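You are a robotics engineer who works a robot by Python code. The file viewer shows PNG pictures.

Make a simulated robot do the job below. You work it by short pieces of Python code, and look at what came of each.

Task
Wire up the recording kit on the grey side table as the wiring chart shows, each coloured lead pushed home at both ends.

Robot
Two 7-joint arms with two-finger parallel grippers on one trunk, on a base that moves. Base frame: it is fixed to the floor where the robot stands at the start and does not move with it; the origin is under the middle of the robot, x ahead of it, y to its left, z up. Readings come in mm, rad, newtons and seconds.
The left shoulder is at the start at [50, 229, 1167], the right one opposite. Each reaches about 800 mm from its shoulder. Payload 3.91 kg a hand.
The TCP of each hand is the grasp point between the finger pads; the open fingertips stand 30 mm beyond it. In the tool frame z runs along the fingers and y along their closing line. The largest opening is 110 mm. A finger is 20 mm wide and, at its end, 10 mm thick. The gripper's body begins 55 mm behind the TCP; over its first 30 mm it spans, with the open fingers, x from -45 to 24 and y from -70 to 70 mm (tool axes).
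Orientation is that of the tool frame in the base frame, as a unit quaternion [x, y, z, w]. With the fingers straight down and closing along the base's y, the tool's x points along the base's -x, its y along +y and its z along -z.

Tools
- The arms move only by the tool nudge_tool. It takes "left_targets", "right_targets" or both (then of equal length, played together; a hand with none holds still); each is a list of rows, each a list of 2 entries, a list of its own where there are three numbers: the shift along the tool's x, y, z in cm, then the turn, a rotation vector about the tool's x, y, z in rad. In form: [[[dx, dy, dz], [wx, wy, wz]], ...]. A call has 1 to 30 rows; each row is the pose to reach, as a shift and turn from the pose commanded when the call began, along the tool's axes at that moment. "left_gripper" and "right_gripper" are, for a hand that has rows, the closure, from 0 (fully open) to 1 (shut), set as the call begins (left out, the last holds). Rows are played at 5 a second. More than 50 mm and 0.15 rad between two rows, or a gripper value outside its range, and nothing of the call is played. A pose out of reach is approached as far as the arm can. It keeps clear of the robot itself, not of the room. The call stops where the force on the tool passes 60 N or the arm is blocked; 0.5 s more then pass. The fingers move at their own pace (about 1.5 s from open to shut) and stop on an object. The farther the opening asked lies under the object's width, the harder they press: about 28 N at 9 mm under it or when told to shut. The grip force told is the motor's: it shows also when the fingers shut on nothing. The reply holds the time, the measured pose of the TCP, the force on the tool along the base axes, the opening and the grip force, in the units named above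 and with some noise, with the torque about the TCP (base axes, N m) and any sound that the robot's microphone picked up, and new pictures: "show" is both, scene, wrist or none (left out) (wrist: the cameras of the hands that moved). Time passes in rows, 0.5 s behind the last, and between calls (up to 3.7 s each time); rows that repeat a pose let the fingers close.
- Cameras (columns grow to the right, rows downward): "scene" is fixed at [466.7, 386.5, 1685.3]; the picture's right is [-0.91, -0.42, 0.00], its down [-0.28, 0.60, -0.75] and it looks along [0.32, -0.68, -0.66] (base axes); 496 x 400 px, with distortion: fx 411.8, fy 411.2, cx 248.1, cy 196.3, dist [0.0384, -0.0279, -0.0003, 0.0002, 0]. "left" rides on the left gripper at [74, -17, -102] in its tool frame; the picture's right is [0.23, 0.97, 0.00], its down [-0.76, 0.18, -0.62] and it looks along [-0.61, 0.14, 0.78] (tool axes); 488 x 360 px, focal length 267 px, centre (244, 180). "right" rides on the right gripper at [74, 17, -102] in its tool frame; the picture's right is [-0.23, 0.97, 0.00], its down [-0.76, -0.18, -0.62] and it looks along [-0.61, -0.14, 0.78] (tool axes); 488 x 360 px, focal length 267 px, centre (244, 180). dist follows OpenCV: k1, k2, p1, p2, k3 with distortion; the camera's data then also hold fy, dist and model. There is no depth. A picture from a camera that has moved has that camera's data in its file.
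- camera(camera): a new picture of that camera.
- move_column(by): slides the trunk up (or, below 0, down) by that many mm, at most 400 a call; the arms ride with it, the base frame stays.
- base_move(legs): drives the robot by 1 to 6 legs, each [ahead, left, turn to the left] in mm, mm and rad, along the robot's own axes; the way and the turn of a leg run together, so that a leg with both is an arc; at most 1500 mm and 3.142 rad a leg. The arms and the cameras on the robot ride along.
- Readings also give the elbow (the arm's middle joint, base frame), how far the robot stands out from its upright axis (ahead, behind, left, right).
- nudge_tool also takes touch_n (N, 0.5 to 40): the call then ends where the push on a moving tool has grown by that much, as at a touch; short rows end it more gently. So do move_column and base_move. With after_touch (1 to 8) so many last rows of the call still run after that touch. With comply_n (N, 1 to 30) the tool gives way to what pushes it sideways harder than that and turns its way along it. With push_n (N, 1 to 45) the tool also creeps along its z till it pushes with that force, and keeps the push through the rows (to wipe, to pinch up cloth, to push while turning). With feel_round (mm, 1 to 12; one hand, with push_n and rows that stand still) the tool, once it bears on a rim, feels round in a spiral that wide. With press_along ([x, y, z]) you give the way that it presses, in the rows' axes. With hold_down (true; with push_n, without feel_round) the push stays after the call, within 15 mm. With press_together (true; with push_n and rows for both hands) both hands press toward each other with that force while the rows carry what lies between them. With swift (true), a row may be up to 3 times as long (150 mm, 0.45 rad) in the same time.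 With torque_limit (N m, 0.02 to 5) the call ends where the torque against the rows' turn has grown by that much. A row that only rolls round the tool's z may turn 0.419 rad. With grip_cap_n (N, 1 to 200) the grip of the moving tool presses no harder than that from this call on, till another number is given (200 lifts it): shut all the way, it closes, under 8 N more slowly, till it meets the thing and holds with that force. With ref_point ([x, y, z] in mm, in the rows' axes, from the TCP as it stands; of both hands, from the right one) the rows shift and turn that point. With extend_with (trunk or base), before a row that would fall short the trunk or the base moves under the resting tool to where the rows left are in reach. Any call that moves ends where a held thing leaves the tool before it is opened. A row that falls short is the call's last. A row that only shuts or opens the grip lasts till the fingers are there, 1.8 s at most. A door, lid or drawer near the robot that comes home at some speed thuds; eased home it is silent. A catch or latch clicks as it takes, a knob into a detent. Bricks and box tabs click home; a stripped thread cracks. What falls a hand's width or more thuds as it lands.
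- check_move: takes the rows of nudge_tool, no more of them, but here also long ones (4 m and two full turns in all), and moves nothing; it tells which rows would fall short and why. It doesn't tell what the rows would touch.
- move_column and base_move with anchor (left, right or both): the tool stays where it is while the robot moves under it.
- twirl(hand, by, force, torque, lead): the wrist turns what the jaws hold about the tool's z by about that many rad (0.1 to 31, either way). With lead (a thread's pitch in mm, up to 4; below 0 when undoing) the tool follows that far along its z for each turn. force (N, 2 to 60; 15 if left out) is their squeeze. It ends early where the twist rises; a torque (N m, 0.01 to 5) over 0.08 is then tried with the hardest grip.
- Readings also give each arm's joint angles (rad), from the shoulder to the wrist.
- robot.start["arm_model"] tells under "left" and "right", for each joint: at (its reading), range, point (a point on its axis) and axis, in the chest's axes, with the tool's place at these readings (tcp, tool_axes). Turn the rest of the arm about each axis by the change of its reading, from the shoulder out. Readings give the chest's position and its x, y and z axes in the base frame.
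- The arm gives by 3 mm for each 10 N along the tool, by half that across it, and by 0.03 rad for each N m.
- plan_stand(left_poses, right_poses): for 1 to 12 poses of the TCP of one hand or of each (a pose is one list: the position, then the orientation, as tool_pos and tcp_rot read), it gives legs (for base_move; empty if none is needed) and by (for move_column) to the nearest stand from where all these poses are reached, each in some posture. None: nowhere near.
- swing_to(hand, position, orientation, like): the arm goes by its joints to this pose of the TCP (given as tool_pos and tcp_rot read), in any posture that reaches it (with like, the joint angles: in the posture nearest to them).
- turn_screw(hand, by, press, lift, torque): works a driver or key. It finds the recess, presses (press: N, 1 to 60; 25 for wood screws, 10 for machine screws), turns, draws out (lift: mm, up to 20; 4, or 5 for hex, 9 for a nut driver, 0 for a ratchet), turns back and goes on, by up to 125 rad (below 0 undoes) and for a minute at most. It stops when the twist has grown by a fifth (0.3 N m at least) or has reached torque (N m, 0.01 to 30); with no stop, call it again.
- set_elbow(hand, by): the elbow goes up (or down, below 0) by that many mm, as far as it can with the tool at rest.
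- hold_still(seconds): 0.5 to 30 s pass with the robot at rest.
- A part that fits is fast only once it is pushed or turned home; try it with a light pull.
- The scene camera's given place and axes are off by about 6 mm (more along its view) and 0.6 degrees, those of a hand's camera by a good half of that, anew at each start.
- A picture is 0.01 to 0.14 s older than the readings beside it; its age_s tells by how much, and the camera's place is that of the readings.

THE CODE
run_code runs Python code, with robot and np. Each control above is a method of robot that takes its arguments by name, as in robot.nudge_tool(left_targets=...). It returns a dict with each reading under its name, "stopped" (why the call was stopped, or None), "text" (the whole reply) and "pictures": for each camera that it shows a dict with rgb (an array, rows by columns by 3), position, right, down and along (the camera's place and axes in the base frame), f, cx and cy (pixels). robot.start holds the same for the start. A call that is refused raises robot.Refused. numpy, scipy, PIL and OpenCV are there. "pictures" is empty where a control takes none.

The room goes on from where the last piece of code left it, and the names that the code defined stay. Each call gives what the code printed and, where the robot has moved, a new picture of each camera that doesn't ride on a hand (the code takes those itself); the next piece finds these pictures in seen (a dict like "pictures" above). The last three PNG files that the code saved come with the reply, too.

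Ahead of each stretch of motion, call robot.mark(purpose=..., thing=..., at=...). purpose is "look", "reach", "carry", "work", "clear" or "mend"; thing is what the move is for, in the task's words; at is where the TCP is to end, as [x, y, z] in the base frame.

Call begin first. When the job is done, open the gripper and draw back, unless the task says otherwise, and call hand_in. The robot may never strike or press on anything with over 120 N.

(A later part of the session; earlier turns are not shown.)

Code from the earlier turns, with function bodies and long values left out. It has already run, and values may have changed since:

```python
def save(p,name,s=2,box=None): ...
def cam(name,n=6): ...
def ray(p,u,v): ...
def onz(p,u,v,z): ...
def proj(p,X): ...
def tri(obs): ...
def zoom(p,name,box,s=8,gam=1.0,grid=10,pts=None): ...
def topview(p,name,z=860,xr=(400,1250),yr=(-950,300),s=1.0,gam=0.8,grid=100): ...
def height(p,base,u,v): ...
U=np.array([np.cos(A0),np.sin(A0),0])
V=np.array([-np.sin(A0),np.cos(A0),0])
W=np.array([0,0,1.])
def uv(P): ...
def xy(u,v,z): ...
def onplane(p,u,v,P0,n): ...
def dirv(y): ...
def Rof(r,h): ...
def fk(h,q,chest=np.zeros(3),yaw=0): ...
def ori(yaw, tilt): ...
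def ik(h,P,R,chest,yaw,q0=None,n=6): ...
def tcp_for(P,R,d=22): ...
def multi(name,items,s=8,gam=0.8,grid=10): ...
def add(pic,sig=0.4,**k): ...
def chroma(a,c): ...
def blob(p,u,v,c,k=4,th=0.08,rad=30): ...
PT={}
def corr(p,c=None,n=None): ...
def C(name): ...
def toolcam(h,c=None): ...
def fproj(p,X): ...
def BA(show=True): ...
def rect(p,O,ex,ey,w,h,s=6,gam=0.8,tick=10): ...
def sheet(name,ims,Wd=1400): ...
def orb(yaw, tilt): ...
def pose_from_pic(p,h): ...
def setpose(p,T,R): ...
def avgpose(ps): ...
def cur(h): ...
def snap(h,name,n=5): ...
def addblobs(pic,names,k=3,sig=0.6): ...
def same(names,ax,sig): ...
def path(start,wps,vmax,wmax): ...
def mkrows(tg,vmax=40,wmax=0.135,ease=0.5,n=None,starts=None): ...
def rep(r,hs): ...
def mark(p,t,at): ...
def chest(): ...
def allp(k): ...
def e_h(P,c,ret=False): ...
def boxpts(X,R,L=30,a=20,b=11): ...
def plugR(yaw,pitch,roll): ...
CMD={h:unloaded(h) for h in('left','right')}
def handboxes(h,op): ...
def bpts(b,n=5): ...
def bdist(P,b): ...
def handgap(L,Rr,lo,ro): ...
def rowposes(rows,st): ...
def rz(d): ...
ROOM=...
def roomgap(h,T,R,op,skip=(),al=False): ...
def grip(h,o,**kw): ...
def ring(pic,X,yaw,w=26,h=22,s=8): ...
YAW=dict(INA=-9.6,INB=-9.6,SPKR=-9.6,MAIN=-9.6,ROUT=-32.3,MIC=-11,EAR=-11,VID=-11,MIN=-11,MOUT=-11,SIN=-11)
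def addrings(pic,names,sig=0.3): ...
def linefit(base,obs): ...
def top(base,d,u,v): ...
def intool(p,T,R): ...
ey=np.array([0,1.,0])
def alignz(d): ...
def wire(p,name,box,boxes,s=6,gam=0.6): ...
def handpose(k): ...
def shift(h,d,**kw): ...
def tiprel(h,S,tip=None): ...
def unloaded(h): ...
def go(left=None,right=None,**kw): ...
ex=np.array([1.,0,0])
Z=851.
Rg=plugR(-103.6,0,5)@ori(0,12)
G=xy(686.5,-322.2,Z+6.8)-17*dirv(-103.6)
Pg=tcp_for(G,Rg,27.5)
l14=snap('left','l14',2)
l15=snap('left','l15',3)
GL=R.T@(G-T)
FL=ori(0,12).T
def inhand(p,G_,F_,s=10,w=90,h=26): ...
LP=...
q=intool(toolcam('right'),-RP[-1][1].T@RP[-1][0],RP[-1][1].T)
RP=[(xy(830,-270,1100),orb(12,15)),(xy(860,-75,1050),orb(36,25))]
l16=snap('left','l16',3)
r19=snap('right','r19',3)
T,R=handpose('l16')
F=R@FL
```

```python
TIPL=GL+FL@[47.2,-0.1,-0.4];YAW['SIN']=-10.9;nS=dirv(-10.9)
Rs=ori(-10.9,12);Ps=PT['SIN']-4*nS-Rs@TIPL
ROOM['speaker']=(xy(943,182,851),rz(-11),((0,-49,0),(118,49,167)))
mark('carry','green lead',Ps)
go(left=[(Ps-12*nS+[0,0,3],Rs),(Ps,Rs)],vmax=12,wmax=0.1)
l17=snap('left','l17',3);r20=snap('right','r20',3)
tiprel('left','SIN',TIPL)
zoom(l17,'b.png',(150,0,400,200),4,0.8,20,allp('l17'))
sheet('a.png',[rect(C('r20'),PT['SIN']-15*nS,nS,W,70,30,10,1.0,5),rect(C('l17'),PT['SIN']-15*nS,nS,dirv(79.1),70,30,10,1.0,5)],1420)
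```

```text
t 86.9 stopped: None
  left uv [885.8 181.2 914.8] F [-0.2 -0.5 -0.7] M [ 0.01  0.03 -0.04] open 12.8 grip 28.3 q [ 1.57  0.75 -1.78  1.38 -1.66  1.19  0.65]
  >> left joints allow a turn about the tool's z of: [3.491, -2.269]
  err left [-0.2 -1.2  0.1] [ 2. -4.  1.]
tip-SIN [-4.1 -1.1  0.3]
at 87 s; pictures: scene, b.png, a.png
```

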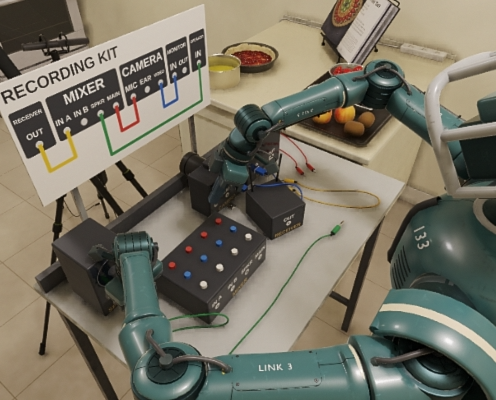

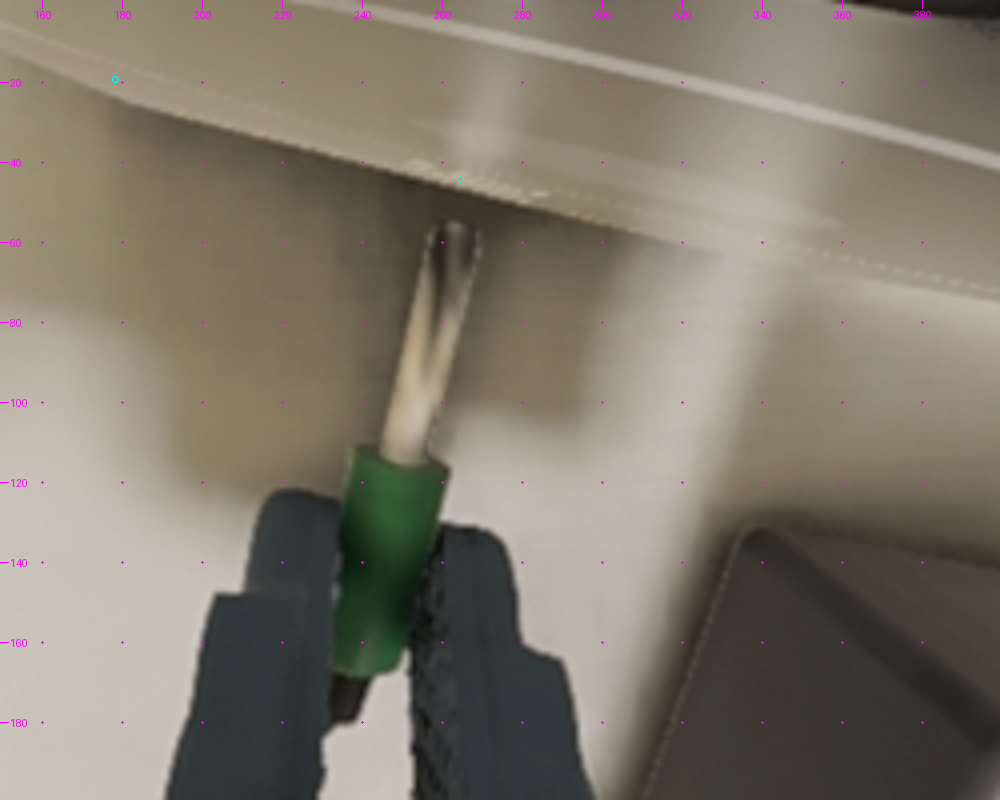

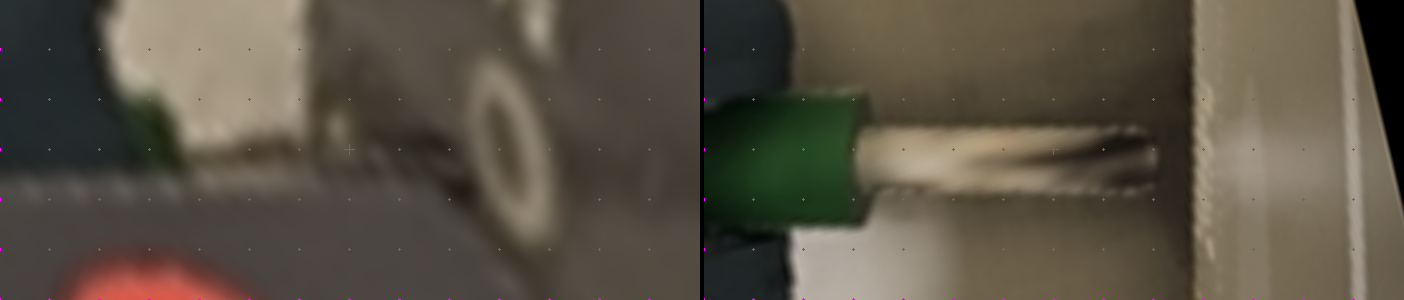

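```python
l17=snap('left','l17',10);r20=snap('right','r20',10)
def stretch(p,box):
    q=dict(p);a=p['rgb'].astype(float);c=a[box[1]:box[3],box[0]:box[2]];lo,hi=np.percentile(c,0.5),np.percentile(c,99.8);q['rgb']=np.clip((a-lo)/(hi-lo)*255,0,255).astype(np.uint8);return q
T,R=cur('left');tp=T+R@TIPL;nl=dirv(79.1)
pts=np.array([PT['SIN']+8*nl,PT['SIN']-8*nl,PT['SIN']+8*W,PT['SIN']-8*W,tp,tp-30*nS])
b1=(240,25,300,75);b2=(335,105,385,150)
multi('a.png',[(stretch(l17,b1),b1,fproj(C('l17'),pts)),(stretch(r20,b2),b2,fproj(C('r20'),pts))],13,1.0)
```

```text
at 87 s; pictures: a.png
```

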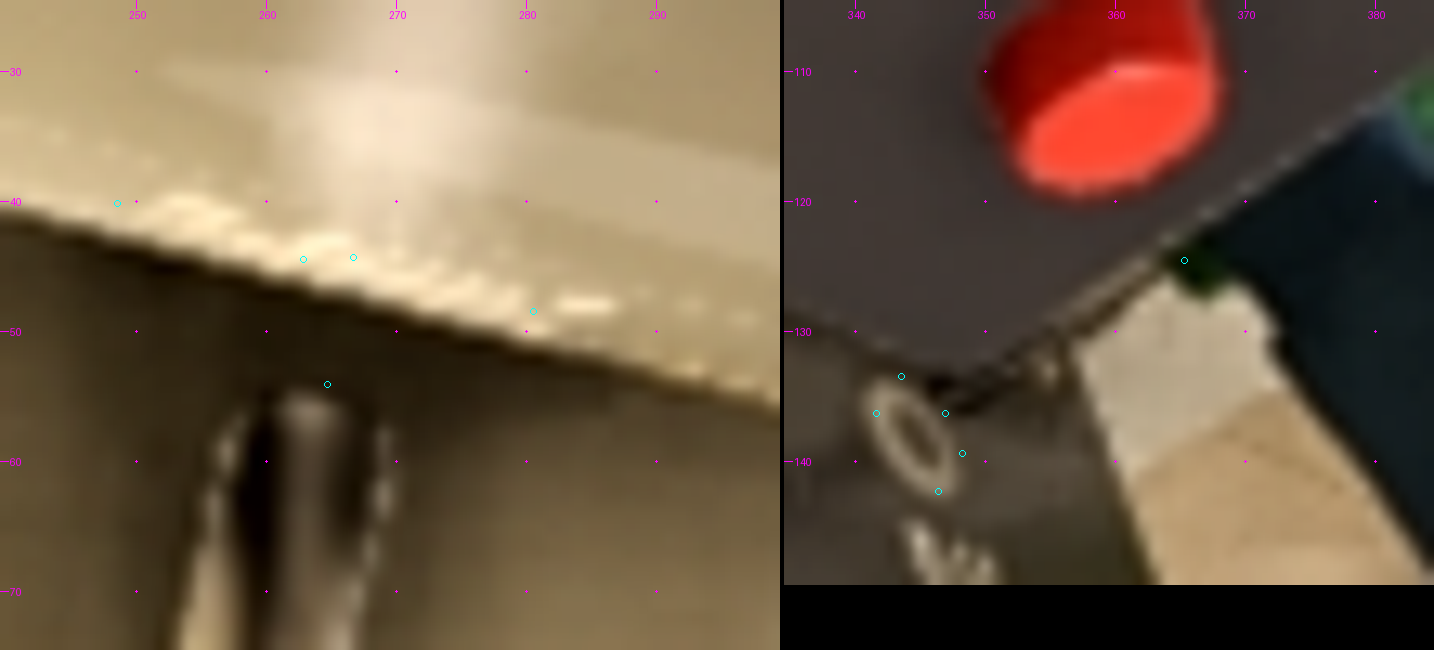

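```python
T,R=CMD['left'];T=T+0.4*nl+0.8*W
mark('work','green lead',T+34*nS)
r=go(left=[(T+2*nS,R),(T+22*nS,R)],vmax=2.5,ease=0,touch_n=4)
tiprel('left','SIN',TIPL)
r21=snap('right','r21',3)
multi('a.png',[(r20,(300,100,400,220)),(r21,(300,100,400,220))],6,0.7)
```

```text
t 89.2 stopped: stopped in row 9 (left hand): the force on the tool changed by as much as was asked; the commanded pose now lies on the row's line, as far along as the tool got
  left uv [901.8 182.7 916.9] F [ 2.5 -1.6 -0.1] M [-0.07 -0.02 -0.05] open 12.8 grip 27.9 q [ 1.56  0.71 -1.76  1.28 -1.64  1.19  0.59]
  >> left joints allow a turn about the tool's z of: [3.491, -2.443]
  >> stopped in row 9 (left hand): the force on the tool changed by as much as was asked; the commanded pose now lies on the row's line, as far along as the tool got
  err left [-4.2  0.2  0.2] [-2. -1. -5.]
tip-SIN [13.8 -0.1  1.1]
at 89 s; pictures: scene, a.png
```

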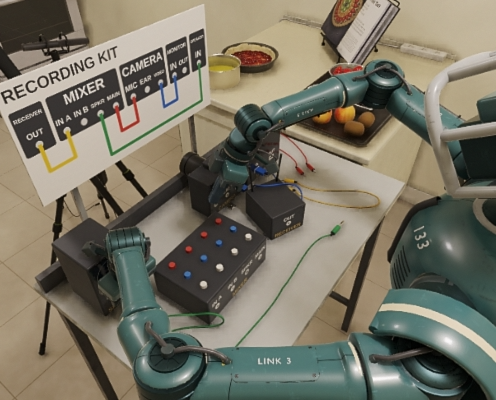

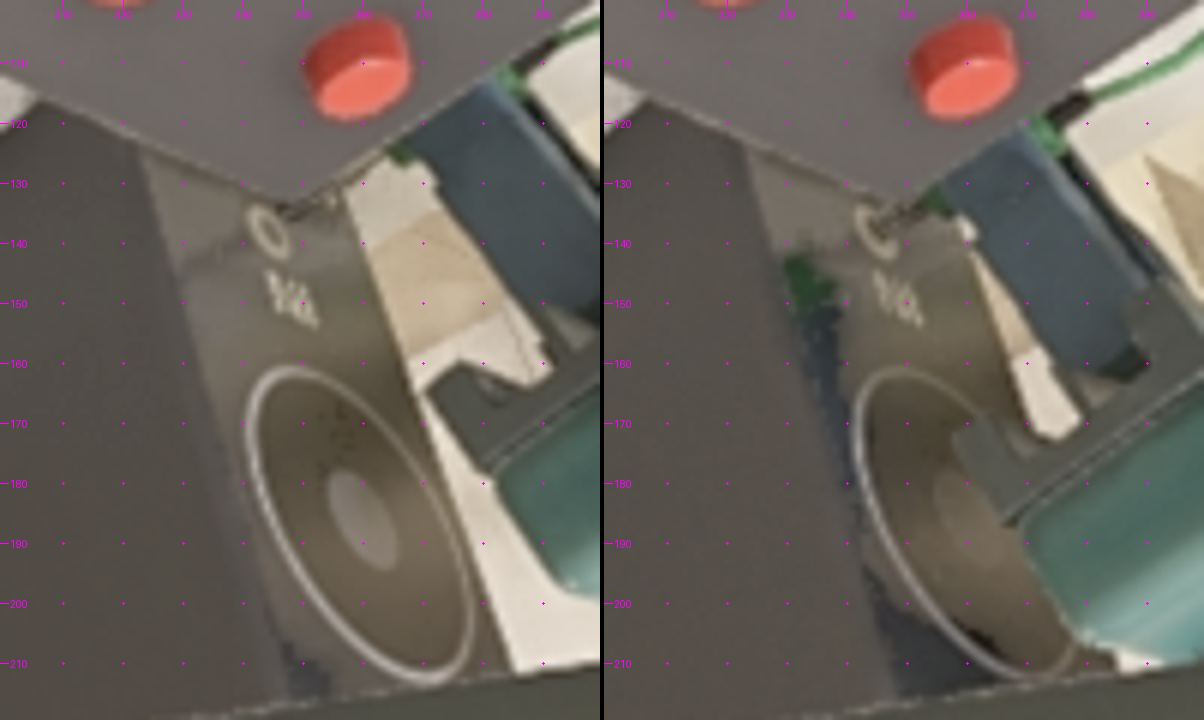

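```python
r=shift('left',22*nS-0.3*nl,vmax=2.2,ease=0,touch_n=20)
tiprel('left','SIN',TIPL)
r21=snap('right','r21',3)
multi('a.png',[(r20,(300,100,400,220)),(r21,(300,100,400,220))],6,0.7)
```

```text
t 91.8 stopped: None
  left uv [919.7 181.5 917.4] F [-8.9 -1.1  3.1] M [-0.04  0.12 -0.04] open 12.8 grip 28.0 q [ 1.55  0.64 -1.75  1.15 -1.61  1.21  0.52]
  >> left joints allow a turn about the tool's z of: [3.491, -2.443]
  >> heard: snap
  err left [-4.1 -0.3  0.8] [-3. 10. -1.]
tip-SIN [30.4  0.   1.3]
at 92 s; pictures: scene, a.png
```

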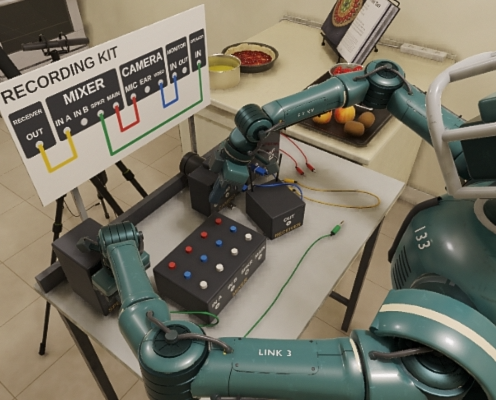

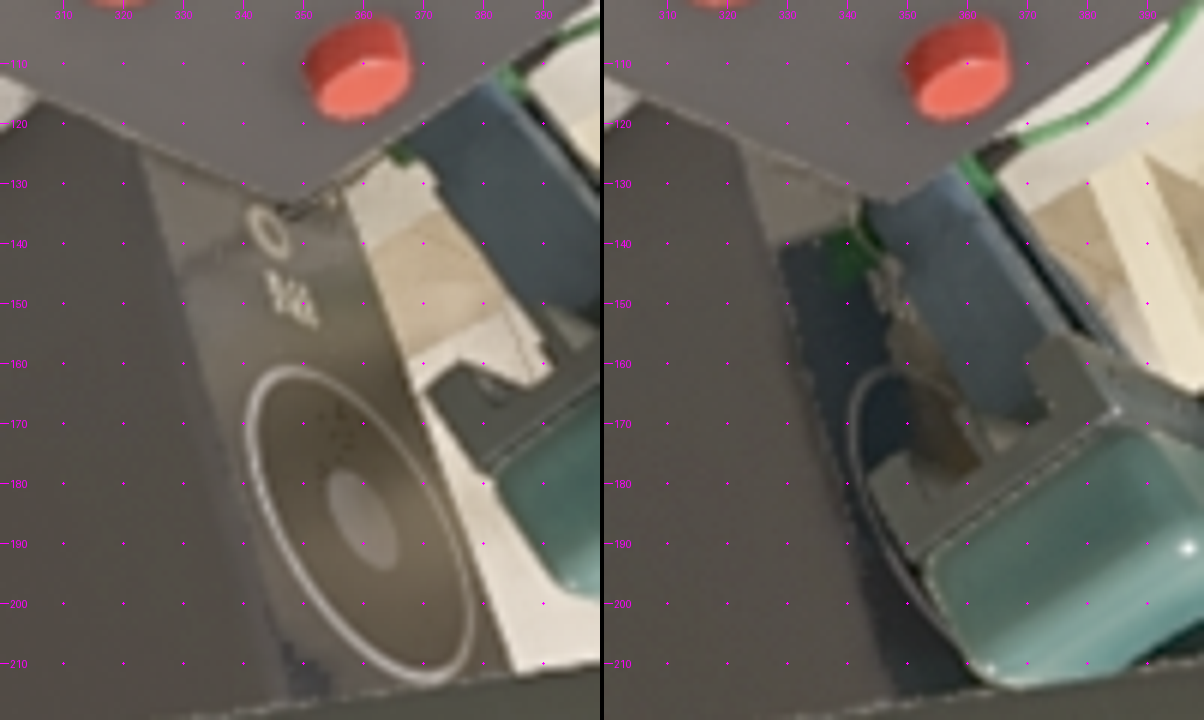

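```python
r=shift('left',-5.8*nS,vmax=3,ease=0.3);tiprel('left','SIN',TIPL)
T,R=CMD['left']
Rg=ori(-103.6,12);G=xy(646.4,-320,Z+6.8)-17*dirv(-103.6);Pg=tcp_for(G,Rg,26.5)
LP=[(T+[0,0,55]-5*nS,R),(xy(800,150,1020),ori(-35,14)),(xy(665,-80,1000),ori(-80,14)),(Pg+[0,0,45]+5*V,Rg)]
yy=[uv(onz(C('r9'),*q,Z+5.5)) for q in((134.5,117),(158.5,137),(168,145))];print(yy,np.degrees(np.arctan2(*(yy[2]-yy[0])[1::-1]))-10.4)
Ry=plugR(14,0,5)@orb(0,10)
RP=[(xy(830,-270,1095),orb(20,15)),(xy(825,-385,1070),Ry),(xy(835,-385,985),Ry)]
print(uv(Ry[:,2]),roomgap('right',tcp_for(PT['y2']*[1,1,0]+[0,0,Z+5.5],Ry,28),Ry,19,al=True))
go(left=LP,right=RP,lo=22,ro=19,wait=2,check=True,sync=False,vmax=35)
```

```text
t 92.5 stopped: None
  left uv [919.4 181.6 916.9] F [ 4.3 -2.9 -1.6] M [-0.07 -0.03 -0.06] open 12.8 grip 28.2 q [ 1.55  0.66 -1.75  1.18 -1.62  1.2   0.54]
  >> left joints allow a turn about the tool's z of: [3.491, -2.443]
  err left [ 1.3 -0.7  0.1] [-4. -2. -2.]
tip-SIN [30.4 -0.5  1.2]
[array([ 828.658, -378.295,  856.5  ]), array([ 855.301, -366.101,  856.5  ]), array([ 866.891, -360.886,  856.5  ])] 14.081727904827902
[ 0.123  0.15  -0.981] [(np.float64(-0.3), 'tip-', 'table'), (np.float64(17.5), 'body', 'receiver'), (np.float64(19.8), 'body', 'ant2'), (np.float64(63.4), 'wrist', 'monitor')]
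24 rows: every row is in reach
 hand gap ((np.float64(51.1), 'cam', 'cam'), 23)
 room gap left ((np.float64(-0.3), 'cam', 'speaker'), 0)
 room gap right ((np.float64(30.9), 'body', 'ant2'), 15)
at 93 s; pictures: scene
```

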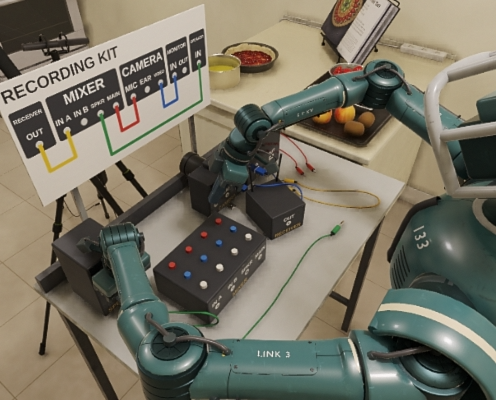

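```python
mark('reach','green lead',LP[-1][0])
go(left=LP,right=RP,lo=22,ro=19,wait=2,sync=False,vmax=35)
l18=snap('left','l18',3);r22=snap('right','r22',3)
zoom(r22,'a.png',(0,0,488,270),2,0.8,20);sheet('b.png',[rect(C('l18'),G+15*dirv(-103.6),dirv(-103.6),dirv(-13.6),100,40,9,tick=5)])
```

```text
t 98.8 stopped: None
  left uv [ 647.  -294.9  930.3] F [ 0.3 -0.5  0.3] M [-0.02 -0.02 -0.01] open 21.8 grip 0.0 q [ 1.53 -0.24 -1.7   1.39 -1.59  1.24  0.02]
  right uv [ 832.5 -383.   986.1] F [-0.8 -1.3  1. ] M [ 0.02 -0.03 -0.01] open 18.9 grip 0.0 q [ 1.85  0.93 -1.95  1.55 -1.34  1.23 -2.99]
  >> left joints allow a turn about the tool's z of: [2.967, -2.967]
  >> right joints allow a turn about the tool's z of: [6.109, 0.0]
  err left [-0.6 -2.2  0.8] [1. 6. 4.]
  err right [-2.   1.3  0.7] [-2. -5. -7.]
at 99 s; pictures: scene, a.png, b.png
```

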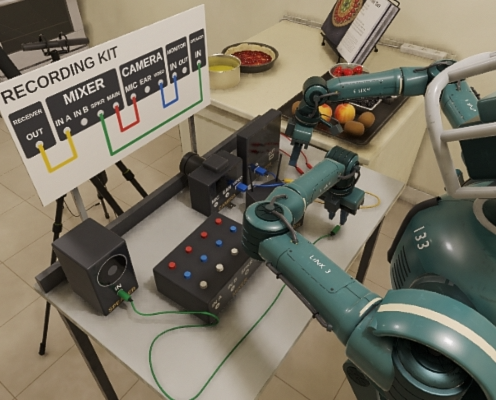

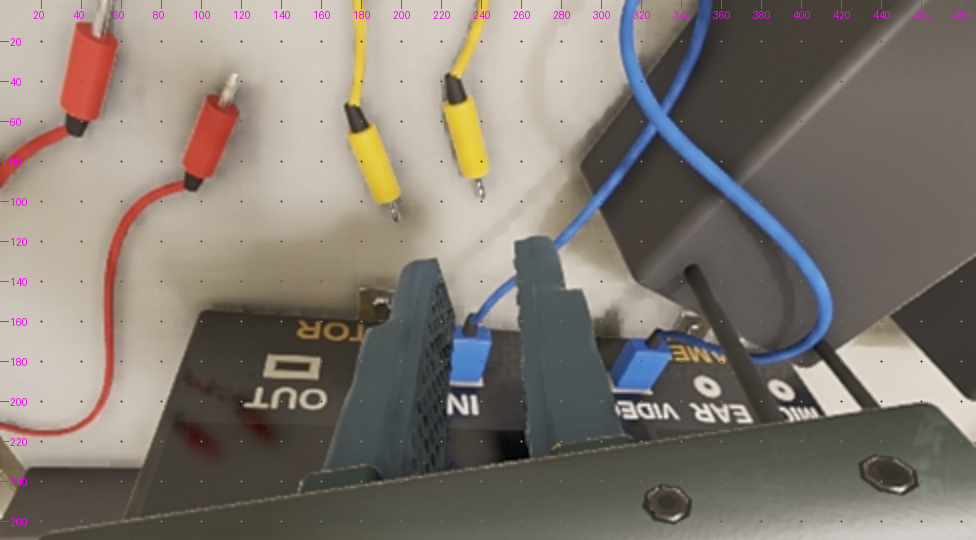

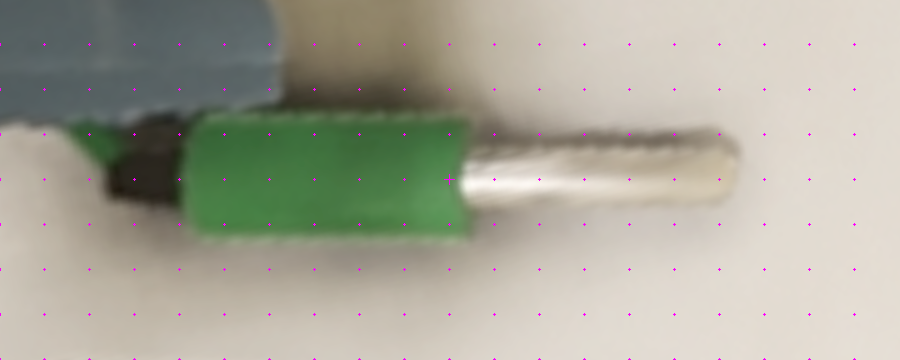

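```python
mark('reach','green lead',Pg)
go(left=[(Pg+[0,0,20],Rg),(Pg,Rg)],vmax=9,touch_n=4)
pa=cur('left');grip('left',0);T,R=avgpose([pa,cur('left')]);GL=R.T@(G-T);print(GL);GL[1]=0
l19=snap('left','l19',2)
TIPL=GL+FL@[47.2,-0.1,-0.6];nM=dirv(-9.5);YAW.update(SPKR=-9.5,MAIN=-9.5,INA=-9.5)
print('mixer yaw',np.degrees(np.arctan2(*(PT['INA']-PT['MAIN'])[1::-1]))-90)
Rs=ori(-9.5,12);Ps=PT['SPKR']-14*nM-Rs@TIPL
LP=[(Pg+[0,0,50],Rg),(xy(625,-170,950),ori(-55,14)),(xy(640,-45,930),ori(-12,14)),(Ps,Rs)]
go(left=LP,check=True,vmax=28)
mark('carry','green lead',Ps)
go(left=LP,vmax=28)
l20=snap('left','l20',3);tiprel('left','SPKR',TIPL)
zoom(l20,'b.png',(0,0,488,270),2,0.8,20,allp('l20'))
sheet('a.png',[inhand(l19,GL,FL),inhand(l20,GL,FL),rect(C('l20'),PT['SPKR'],-V,W,30,30,10,1.0,5)])
```

```text
t 101.0 stopped: None
  left uv [ 646.6 -298.1  884.7] F [-0.1  0.5  0.1] M [ 0.03  0.02 -0.01] open 21.8 grip 0.1 q [ 1.45 -0.26 -1.77  1.34 -1.64  1.17  0.  ]
  >> left joints allow a turn about the tool's z of: [2.967, -2.967]
  err left [-0.8 -0.1  0.4] [-1.  3.  6.]
t 101.7 stopped: None
  left uv [ 646.7 -298.   884.6] F [-1.2  0.3 -0.1] M [0.01 0.   0.04] open 12.7 grip 28.2 q [ 1.45 -0.26 -1.77  1.34 -1.64  1.17 -0.01]
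  >> left_mean force: [0.15, 0.19, 0.02]
  >> right_mean force: [0.34, 0.08, 0.2]
  >> left joints allow a turn about the tool's z of: [2.967, -2.967]
[-0.444 -0.839 26.908]
mixer yaw -9.527405618023849
18 rows: every row is in reach
 hand gap ((np.float64(45.8), 'cam', 'cam'), 3)
 room gap left ((np.float64(18.4), 'tip+', 'table'), 0)
t 105.7 stopped: None
  left uv [678.5 -30.4 917. ] F [-0.3  0.7 -0.4] M [-0.05  0.01 -0.01] open 12.6 grip 28.0 q [ 1.63  0.46 -1.86  2.11 -1.88  1.34  1.72]
  >> left joints allow a turn about the tool's z of: [4.712, -1.396]
  err left [ 0.3 -0.2  0.5] [-4. -3.  1.]
tip-SPKR [-13.6  -0.3   0.6]
at 106 s; pictures: scene, b.png, a.png
```

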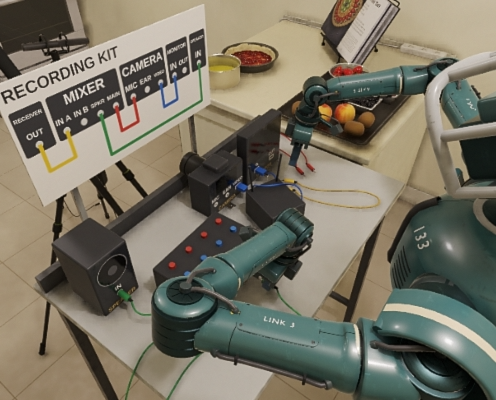

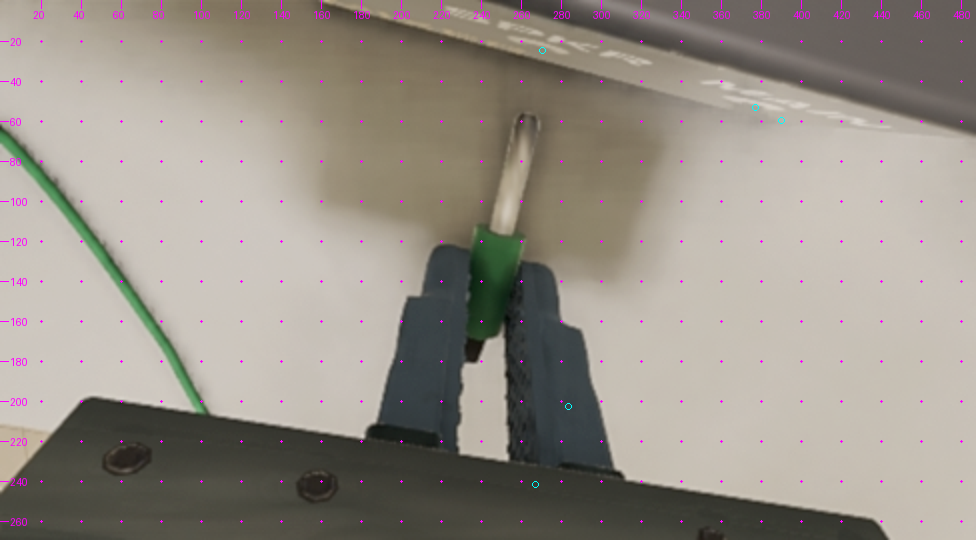

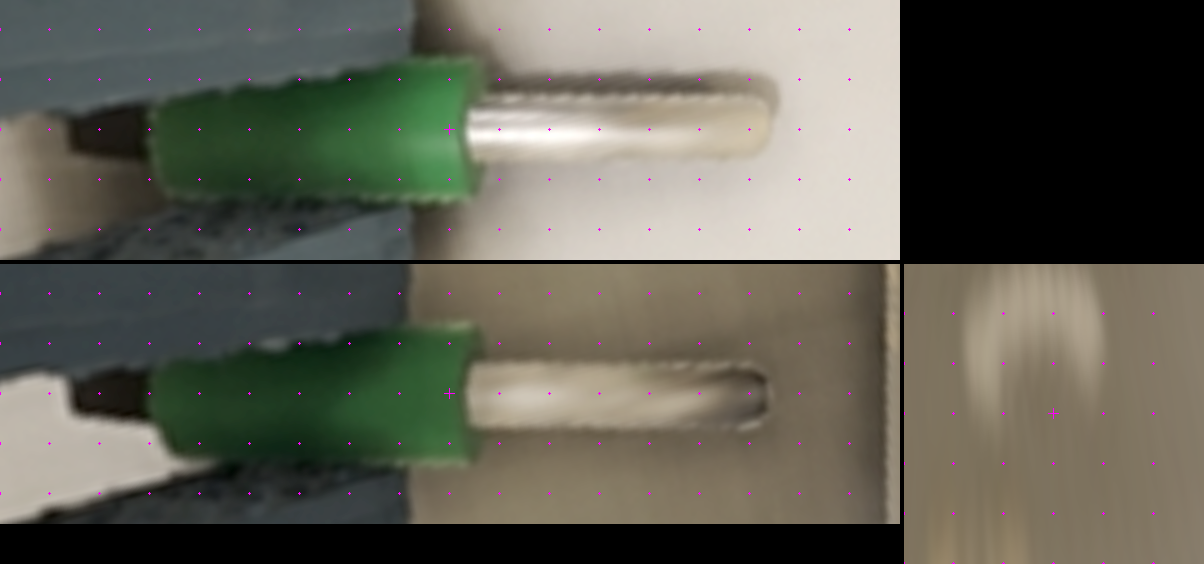

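```python
T,R=CMD['left'];T=T+0.8*dirv(80.5)
mark('work','green lead',T+44*nM)
r=go(left=[(T+8*nM,R),(T+28*nM,R)],vmax=3.5,ease=0,touch_n=6.5)
o=tiprel('left','SPKR',TIPL)
l21=snap('left','l21',2)
if o[0]>8:
    r=shift('left',(30+6-o[0]-(0 if r['stopped'] else 1.5))*nM,vmax=2.4,ease=0,touch_n=18);tiprel('left','SPKR',TIPL)
l22=snap('left','l22',2);s2=snap('scene','s2',2)
multi('a.png',[(l21,(100,0,400,200),allp('l21')),(l22,(100,0,400,200),allp('l22'))],2,0.7,20)
```

```text
t 108.0 stopped: None
  left uv [706.9 -29.7 916.9] F [-3.  -0.5  0. ] M [-0.01  0.03 -0.03] open 12.6 grip 27.8 q [ 1.63  0.47 -1.84  2.02 -1.85  1.32  1.61]
  >> left joints allow a turn about the tool's z of: [4.712, -1.396]
  err left [0.5 0.2 0. ] [-4. -1. -3.]
tip-SPKR [14.7  0.6  0.3]
t 110.3 stopped: None
  left uv [722.8 -30.8 917.9] F [-8.6  1.1  2.5] M [0.04 0.16 0.04] open 12.6 grip 28.3 q [ 1.62  0.46 -1.84  1.95 -1.83  1.32  1.55]
  >> left joints allow a turn about the tool's z of: [4.538, -1.745]
  >> heard: snap
  err left [-3.9 -0.3  1.5] [-2.  4. -2.]
tip-SPKR [30.   0.3  1.4]
at 110 s; pictures: scene, a.png
```

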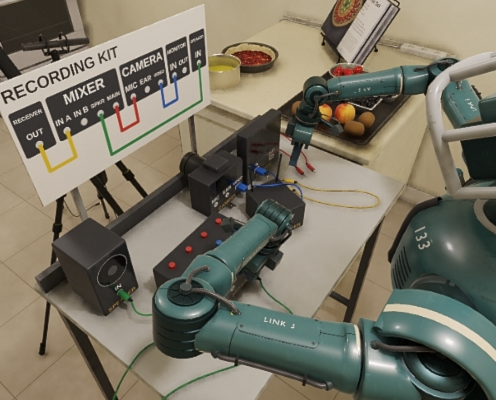

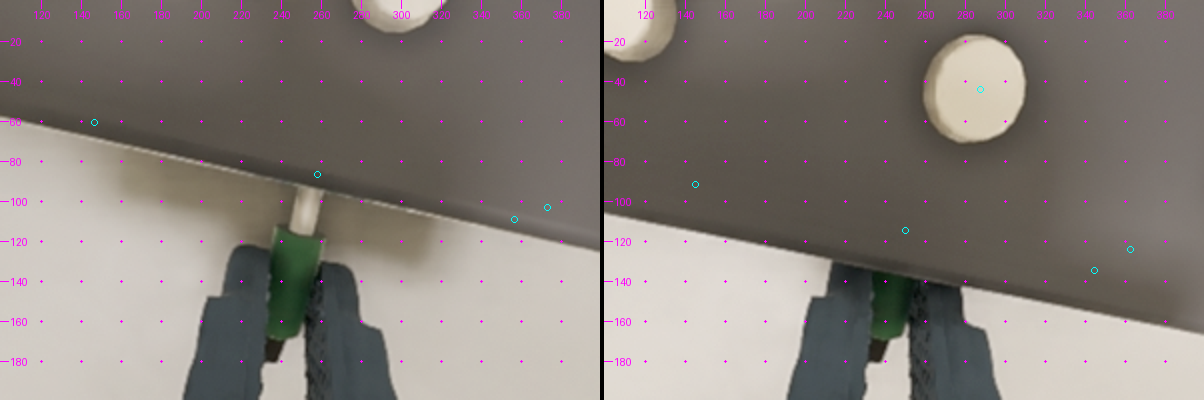

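```python
r=shift('left',-5.4*nM,vmax=3,ease=0.3);tiprel('left','SPKR',TIPL)
Y2=xy(842,-372.2,Z+5.5);Y1=xy(858.7,-408.8,Z+5.5)
sheet('a.png',[rect(C(k),Y,dirv(14),dirv(104),70,24,10,tick=5) for k in('r9','r22','r2') for Y in(Y2,Y1)]+[rect(C(k),PT[n]*[1,1,0]+[0,0,Z+6],dirv(143),dirv(233),70,24,10,tick=5) for k in('r9','r22') for n in('r1','r2')],1420)
print(uv(PT['r1']),uv(PT['r2']))
sp=np.array([(252,185),(260,185.3),(270,184.7),(280,183.5),(290,183.3),(296,186),(300.5,192),(301.3,199)]);tt=np.linspace(0,7,200);sp=np.stack([np.interp(tt,range(8),sp[:,i]) for i in(0,1)],1)
for q in((400,173),(413,150),(400,122),(380,103),(350,78),(325,50),(313,20)):
    b=min((tri([(C('r22'),*q),(C('s0'),*s_)]) for s_ in sp),key=lambda t:np.abs(t[1]).sum());print(uv(b[0]).round(),b[1])
```

```text
t 110.8 stopped: None
  left uv [722.5 -30.9 917.5] F [2.1 0.3 0.3] M [ 0.01 -0.01  0.01] open 12.6 grip 27.6 q [ 1.62  0.46 -1.84  1.96 -1.84  1.32  1.57]
  >> left joints allow a turn about the tool's z of: [4.538, -1.745]
  err left [ 2.3 -0.1  0.8] [-2. -4. -0.]
tip-SPKR [31.   0.5  1.2]
[ 858.237 -473.732  854.392] [ 839.947 -509.495  855.054]
[ 864. -250.  945.] [array([ 0. , -0.1]), array([-0., -0.])]
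[ 837. -262.  951.] [array([-0. ,  0.1]), array([0., 0.])]
[ 819. -285.  949.] [array([ 0. , -0.1]), array([-0.,  0.])]
[ 812. -300.  942.] [array([-0. ,  0.2]), array([0., 0.])]
[ 804. -319.  933.] [array([-0. ,  0.3]), array([0. , 0.1])]
[ 796. -334.  919.] [array([ 0. , -0.1]), array([-0.,  0.])]
[ 787. -341.  904.] [array([-0. ,  0.2]), array([0., 0.])]
at 111 s; pictures: scene, a.png
```

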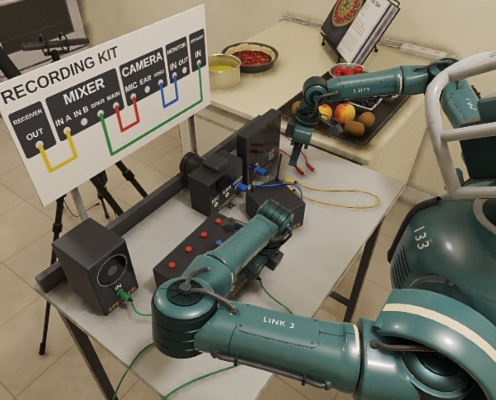

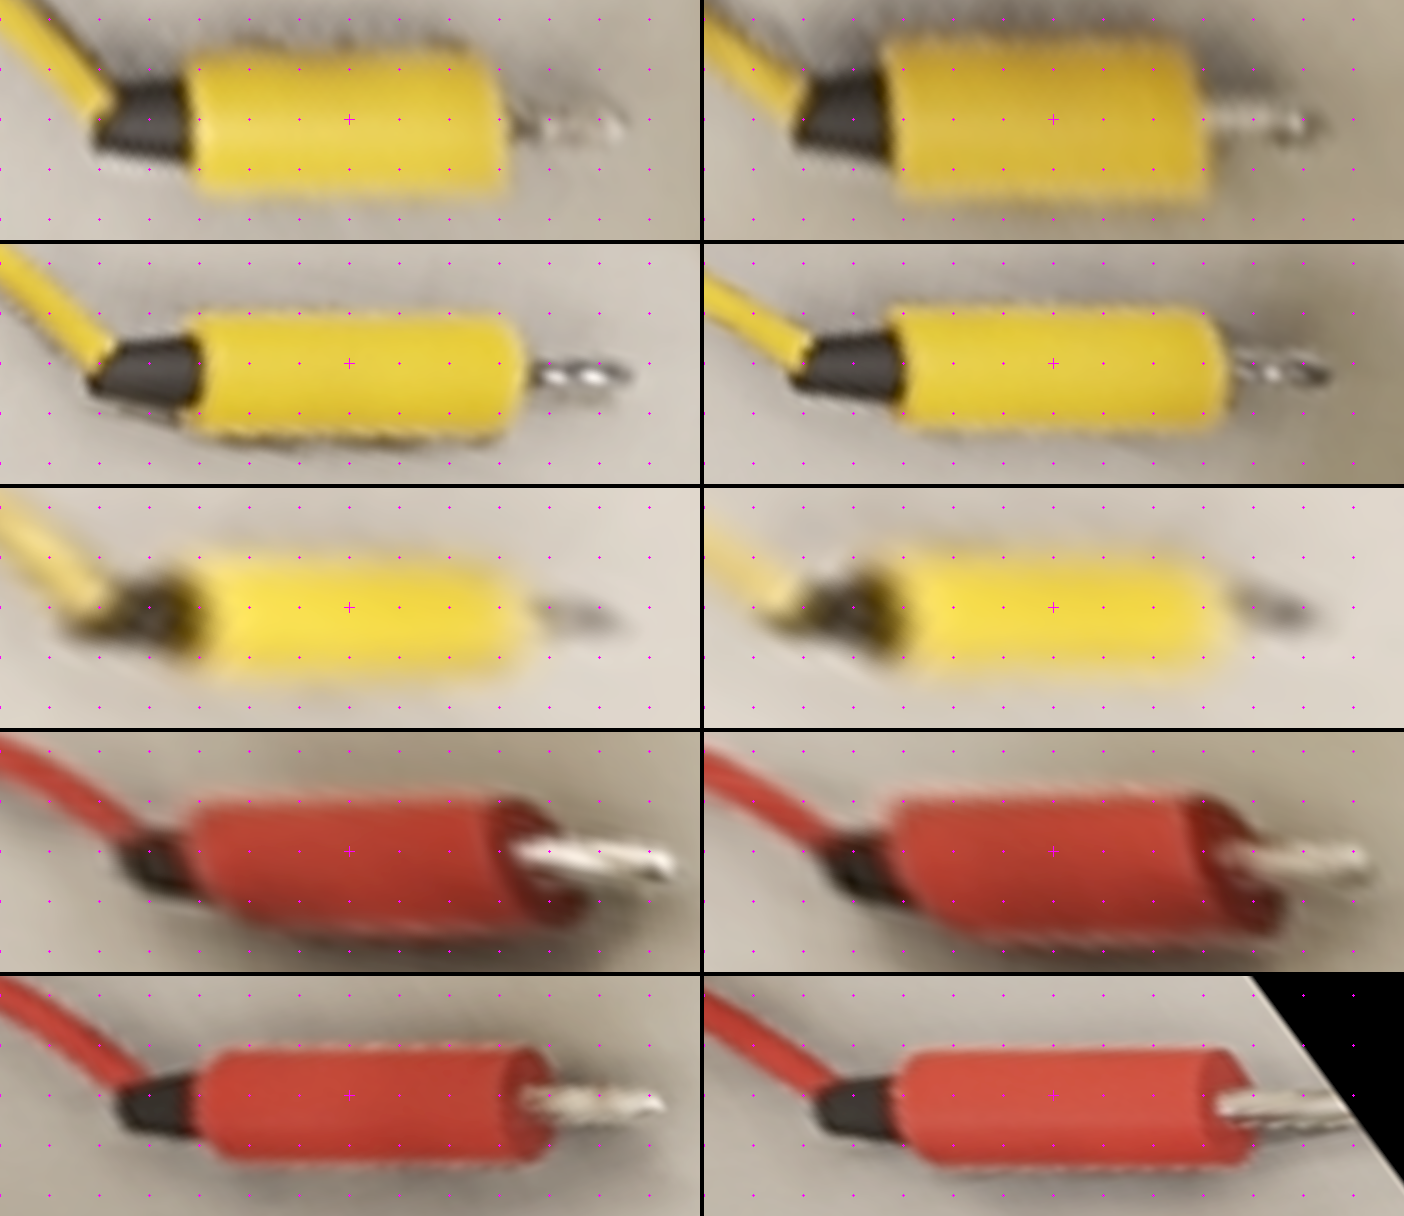

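```python
T,R=CMD['left']
Rh=ori(-108,33);HP=xy(806,-212,933+5.5);Ph=HP-30*Rh[:,2]
LP=[(T+[0,0,60]-3*nM,R),(xy(740,-80,1030),ori(-50,20)),(Ph+[0,0,60]+35*V,Rh)]
Ry=plugR(13.7,0,1.5)@orb(0,8);G=Y2-0.9*dirv(104)-2*dirv(14);Pg=tcp_for(G,Ry,26.5)
RP=[(Pg+[0,0,60]-3*V,Ry),(Pg+[0,0,18],Ry)]
go(left=LP,right=RP,lo=22,wait=2,check=True,vmax=25)
go(right=RP+[(Pg,Ry)],check=True);print(roomgap('right',Pg,Ry,19,al=True))
YAW['ROUT']=np.degrees(np.arctan2(*(PT['rfl']+PT['rtl']-PT['rfr']-PT['rtr'])[1::-1]))-90;print(YAW['ROUT'])
Ro=orb(YAW['ROUT'],8);print(handgap((Ph,Rh),(tcp_for(PT['ROUT']-16*dirv(YAW['ROUT']),Ro,26.5),Ro),22,11))
p=C('r9');a=[onz(p,*q,933) for q in((186.5,5),(186.3,150),(401,20),(322,180))];print([np.degrees(np.arctan2(*(a[i+1]-a[i])[1::-1])) for i in(0,2)])
p=C('r11');a=[onz(p,*q,933) for q in((10,85),(215,111.5))];print(np.degrees(np.arctan2(*(a[1]-a[0])[1::-1]))-90)
```

```text
20 rows: every row is in reach
 hand gap ((np.float64(125.5), 'cam', 'wrist'), 19)
 room gap left ((np.float64(9.6), 'tip+', 'mixer'), 0)
 room gap right ((np.float64(12.1), 'body', 'ant2'), 10)
3 rows: every row is in reach
 hand gap ((np.float64(257.3), 'body', 'body'), 1)
 room gap right ((np.float64(-0.2), 'tip-', 'table'), 2)
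[(np.float64(-0.2), 'tip-', 'table'), (np.float64(10.4), 'body', 'receiver'), (np.float64(15.2), 'body', 'ant2'), (np.float64(63.4), 'wrist', 'monitor')]
-31.503854246608604
(np.float64(0.5), 'body', 'body')
[np.float64(-32.02865129028764), np.float64(-32.881799821627155)]
-32.44471691129188
at 111 s; pictures: scene
```

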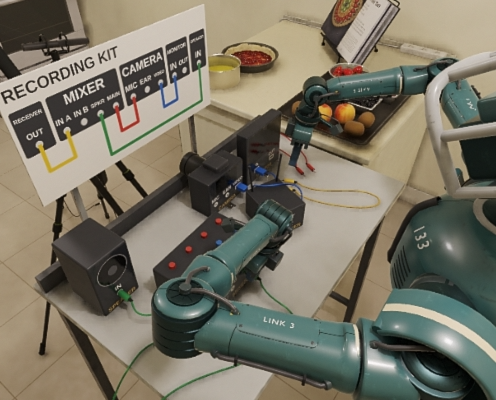

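```python
YAW['ROUT']=-32.4;nR=dirv(-32.4);Ro=orb(-32.4,8)
Rh=ori(-122,25);HP=xy(815,-217,933+4.3);Ph=HP-30*Rh[:,2]
print(handgap((Ph,Rh),(tcp_for(PT['ROUT']-16*nR,Ro,26.5),Ro),22,11),roomgap('left',Ph,Rh,22,al=True),ik('left',Ph,Rh,*chest(),q0=[1.5,0,-1.7,1.3,-1.6,1.2,0],n=1))
LP=[(T+[0,0,60]-3*nM,R),(xy(750,-80,1030),ori(-55,18)),(Ph+[0,0,45]+20*V,Rh)]
go(left=LP,right=RP,lo=22,wait=2,check=True,vmax=25)
mark('reach','yellow lead',Pg)
go(left=LP,right=RP,lo=22,wait=2,vmax=25)
r23=snap('right','r23',3);l23=snap('left','l23',2)
zoom(l23,'a.png',(0,0,488,270),2,0.8,20,allp('l23'));zoom(r23,'c.png',(0,0,488,270),2,0.8,20)
sheet('b.png',[rect(C('r23'),G,dirv(14),dirv(104),70,30,10,tick=5)])
```

```text
(np.float64(8.2), 'wrist', 'wrist') [(np.float64(-0.2), 'body', 'ant1'), (np.float64(-0.2), 'tip+', 'receiver'), (np.float64(69.7), 'body', 'camera'), (np.float64(69.9), 'tip-', 'ant2')] (array([ 1.514, -0.041, -1.572,  0.925, -1.244,  1.302, -1.037]), np.float64(0.009410310111124183), np.float64(0.36069195579167523))
22 rows: every row is in reach
 hand gap ((np.float64(76.8), 'cam', 'wrist'), 21)
 room gap left ((np.float64(9.6), 'tip+', 'mixer'), 0)
 room gap right ((np.float64(12.1), 'body', 'ant2'), 11)
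t 115.9 stopped: None
  left uv [ 819.1 -184.9 1009.1] F [-0.4  0.   0.4] M [-0.01  0.03  0.  ] open 21.7 grip 0.0 q [ 1.54  0.02 -1.46  1.   -1.29  1.41 -1.  ]
  right uv [ 836.4 -375.8  901.6] F [0.2 0.9 1.2] M [0.03 0.01 0.  ] open 18.9 grip 0.1 q [ 1.71  0.84 -2.04  1.51 -1.45  1.08 -2.93]
  >> left joints allow a turn about the tool's z of: [1.92, -4.189]
  >> right joints allow a turn about the tool's z of: [5.934, 0.0]
  err left [-0.9  0.  -0.4] [-1.  1. -5.]
  err right [-1.5  0.   0.4] [-3.  3. -5.]
at 116 s; pictures: scene, a.png, c.png, b.png
```

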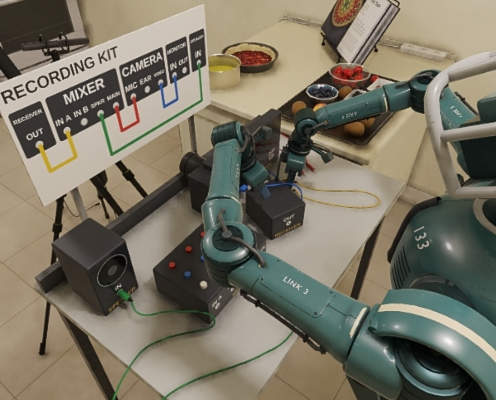

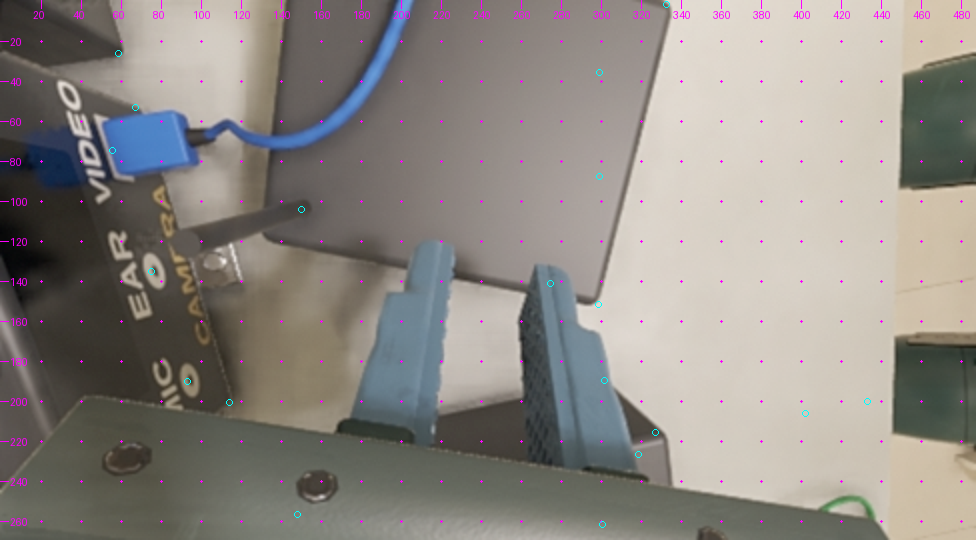

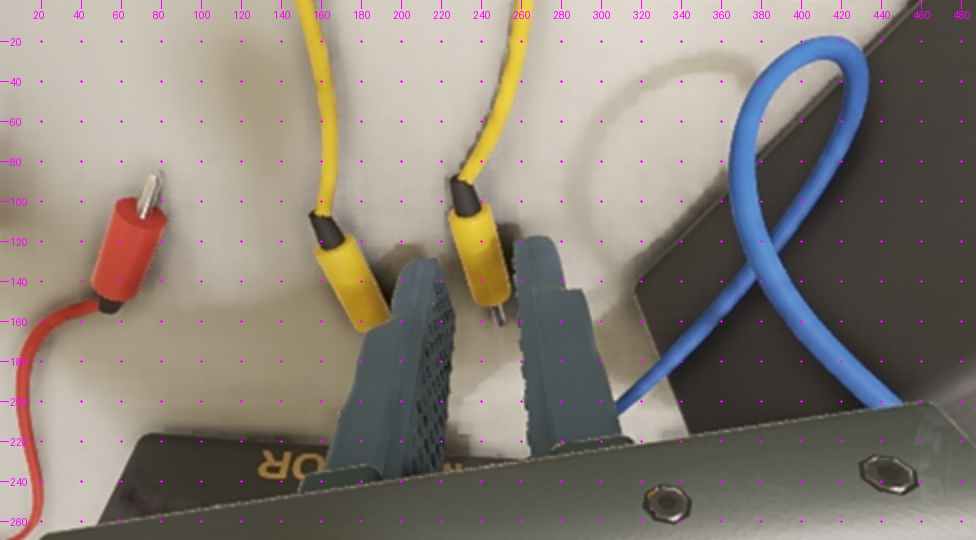

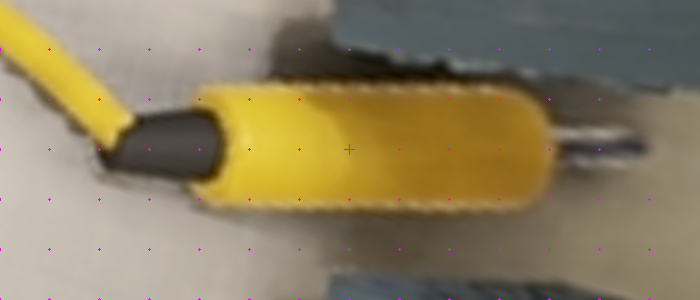

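```python
go(right=[(Pg,Ry)],vmax=7,touch_n=4)
pa=cur('right');grip('right',0);T,R=avgpose([pa,cur('right')]);GR=R.T@(G-T);print(GR);GR[1]=0;FR=orb(0,8).T
r24=snap('right','r24',3);sheet('a.png',[inhand(r24,GR,FR)])
res=[];PRo=(tcp_for(PT['ROUT']-14*nR,Ro,26.5),Ro)
for y in(-115,-125,-135):
  for ti in(30,40,48):
    for a in(58,66,74):
        R=ori(y,ti);H=PT['ROUT']+a*nR+34*dirv(57.6);H[2]=933+10*np.sin(np.radians(ti));P=H-30*R[:,2]
        g1=handgap((P,R),PRo,22,11);g2=roomgap('left',P,R,22,skip=('receiver','table','monitor','speaker','ant2','hump'))
        res.append((min(g1[0],g2[0]),y,ti,a,g1,g2,np.linalg.norm(P-190*R[:,2]-xy(353,138,1167)).round()))
for x in sorted(res,reverse=True)[:6]:print(x)
```

```text
t 117.0 stopped: None
  right uv [ 835.3 -377.2  882.5] F [-0.6 -0.2 -1.7] M [0.03 0.03 0.02] open 18.9 grip 0.1 q [ 1.67  0.83 -2.04  1.49 -1.46  1.05 -2.94]
  >> right joints allow a turn about the tool's z of: [5.934, 0.0]
  err right [-1.2 -1.1 -0.1] [-1.  5. -3.]
t 117.6 stopped: None
  right uv [ 835.3 -377.2  882.6] F [-0.5  0.3  0.4] M [-0.02 -0.   -0.01] open 10.9 grip 27.9 q [ 1.67  0.83 -2.04  1.49 -1.46  1.05 -2.94]
  >> left_mean force: [-0.07, -0.05, -0.15]
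  >> right_mean force: [-0.05, -0.18, -0.26]
  >> right joints allow a turn about the tool's z of: [5.934, 0.0]
[-1.696  0.541 26.676]
(np.float64(24.6), -125, 48, 58, (np.float64(32.5), 'body', 'body'), (np.float64(24.6), 'fin-', 'ant1'), np.float64(574.0))
(np.float64(20.6), -115, 48, 58, (np.float64(20.6), 'body', 'body'), (np.float64(26.0), 'fin-', 'ant1'), np.float64(546.0))
(np.float64(18.1), -115, 48, 66, (np.float64(24.1), 'body', 'body'), (np.float64(18.1), 'fin-', 'ant1'), np.float64(554.0))
(np.float64(18.0), -115, 40, 66, (np.float64(18.2), 'body', 'body'), (np.float64(18.0), 'fin-', 'ant1'), np.float64(554.0))
(np.float64(16.7), -135, 48, 58, (np.float64(36.5), 'fin+', 'body'), (np.float64(16.7), 'body', 'ant1'), np.float64(602.0))
(np.float64(16.6), -125, 48, 66, (np.float64(36.5), 'body', 'body'), (np.float64(16.6), 'fin-', 'ant1'), np.float64(582.0))
at 118 s; pictures: scene, a.png
```

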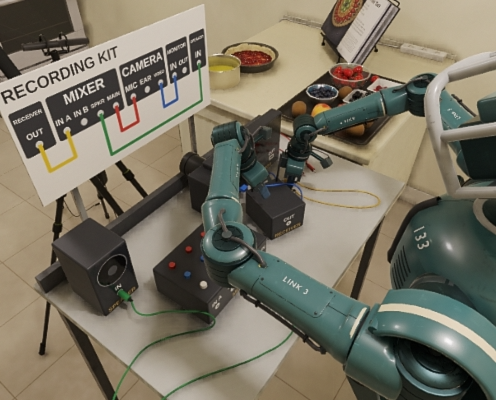

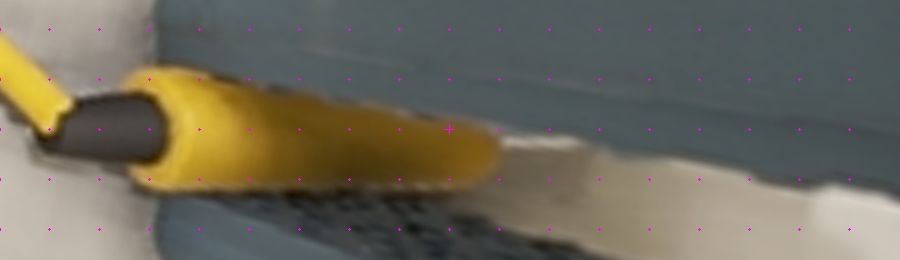

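```python
TIP=GR+FR@[30,0,0]
Rh=ori(-122,42);H=PT['ROUT']+62*nR+29*dirv(57.6);H[2]=933.5+6.7;Ph=H-30*Rh[:,2]
Po=PT['ROUT']-4*nR-Ro@TIP
RP=[(Pg+[0,0,55]-8*V,Ry),(xy(730,-385,955),orb(-5,8)),(xy(665,-290,950),orb(-25,8)),(Po-28*nR+[0,0,10]+14*dirv(57.6),Ro)]
LP=[(Ph+[0,0,25],Rh),(Ph+[0,0,2.5],Rh)]
go(left=LP,right=RP,check=True,vmax=25)
mark('carry','yellow lead',Po)
go(left=LP,right=RP,vmax=25)
r25=snap('right','r25',3);l24=snap('left','l24',2)
zoom(r25,'a.png',(0,0,488,270),2,0.8,20,allp('r25'));zoom(l24,'b.png',(0,0,488,270),2,0.8,20)
```

```text
19 rows: every row is in reach
 hand gap ((np.float64(52.5), 'body', 'motor'), 18)
 room gap left ((np.float64(2.7), 'tip+', 'receiver'), 18)
 room gap right ((np.float64(15.0), 'tip-', 'table'), 0)
t 121.9 stopped: None
  left uv [ 825.2 -202.7  964.6] F [-0.2 -0.1 -0.6] M [ 0.   -0.01 -0.01] open 21.7 grip 0.1 q [ 1.36  0.03 -1.36  0.9  -1.2   1.29 -1.19]
  right uv [ 692.7 -184.4  923.5] F [-0.7  0.2 -0.1] M [-0.02 -0.03  0.02] open 10.9 grip 27.8 q [ 1.78  0.51 -1.98  2.06 -1.69  1.26 -1.21]
  >> left joints allow a turn about the tool's z of: [1.745, -4.363]
  >> right joints allow a turn about the tool's z of: [4.189, -1.745]
  err left [ 0.1 -0.5 -0.4] [5. 1. 0.]
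  err right [-0.1  1.8 -1.6] [4. 1. 4.]
at 122 s; pictures: scene, a.png, b.png
```

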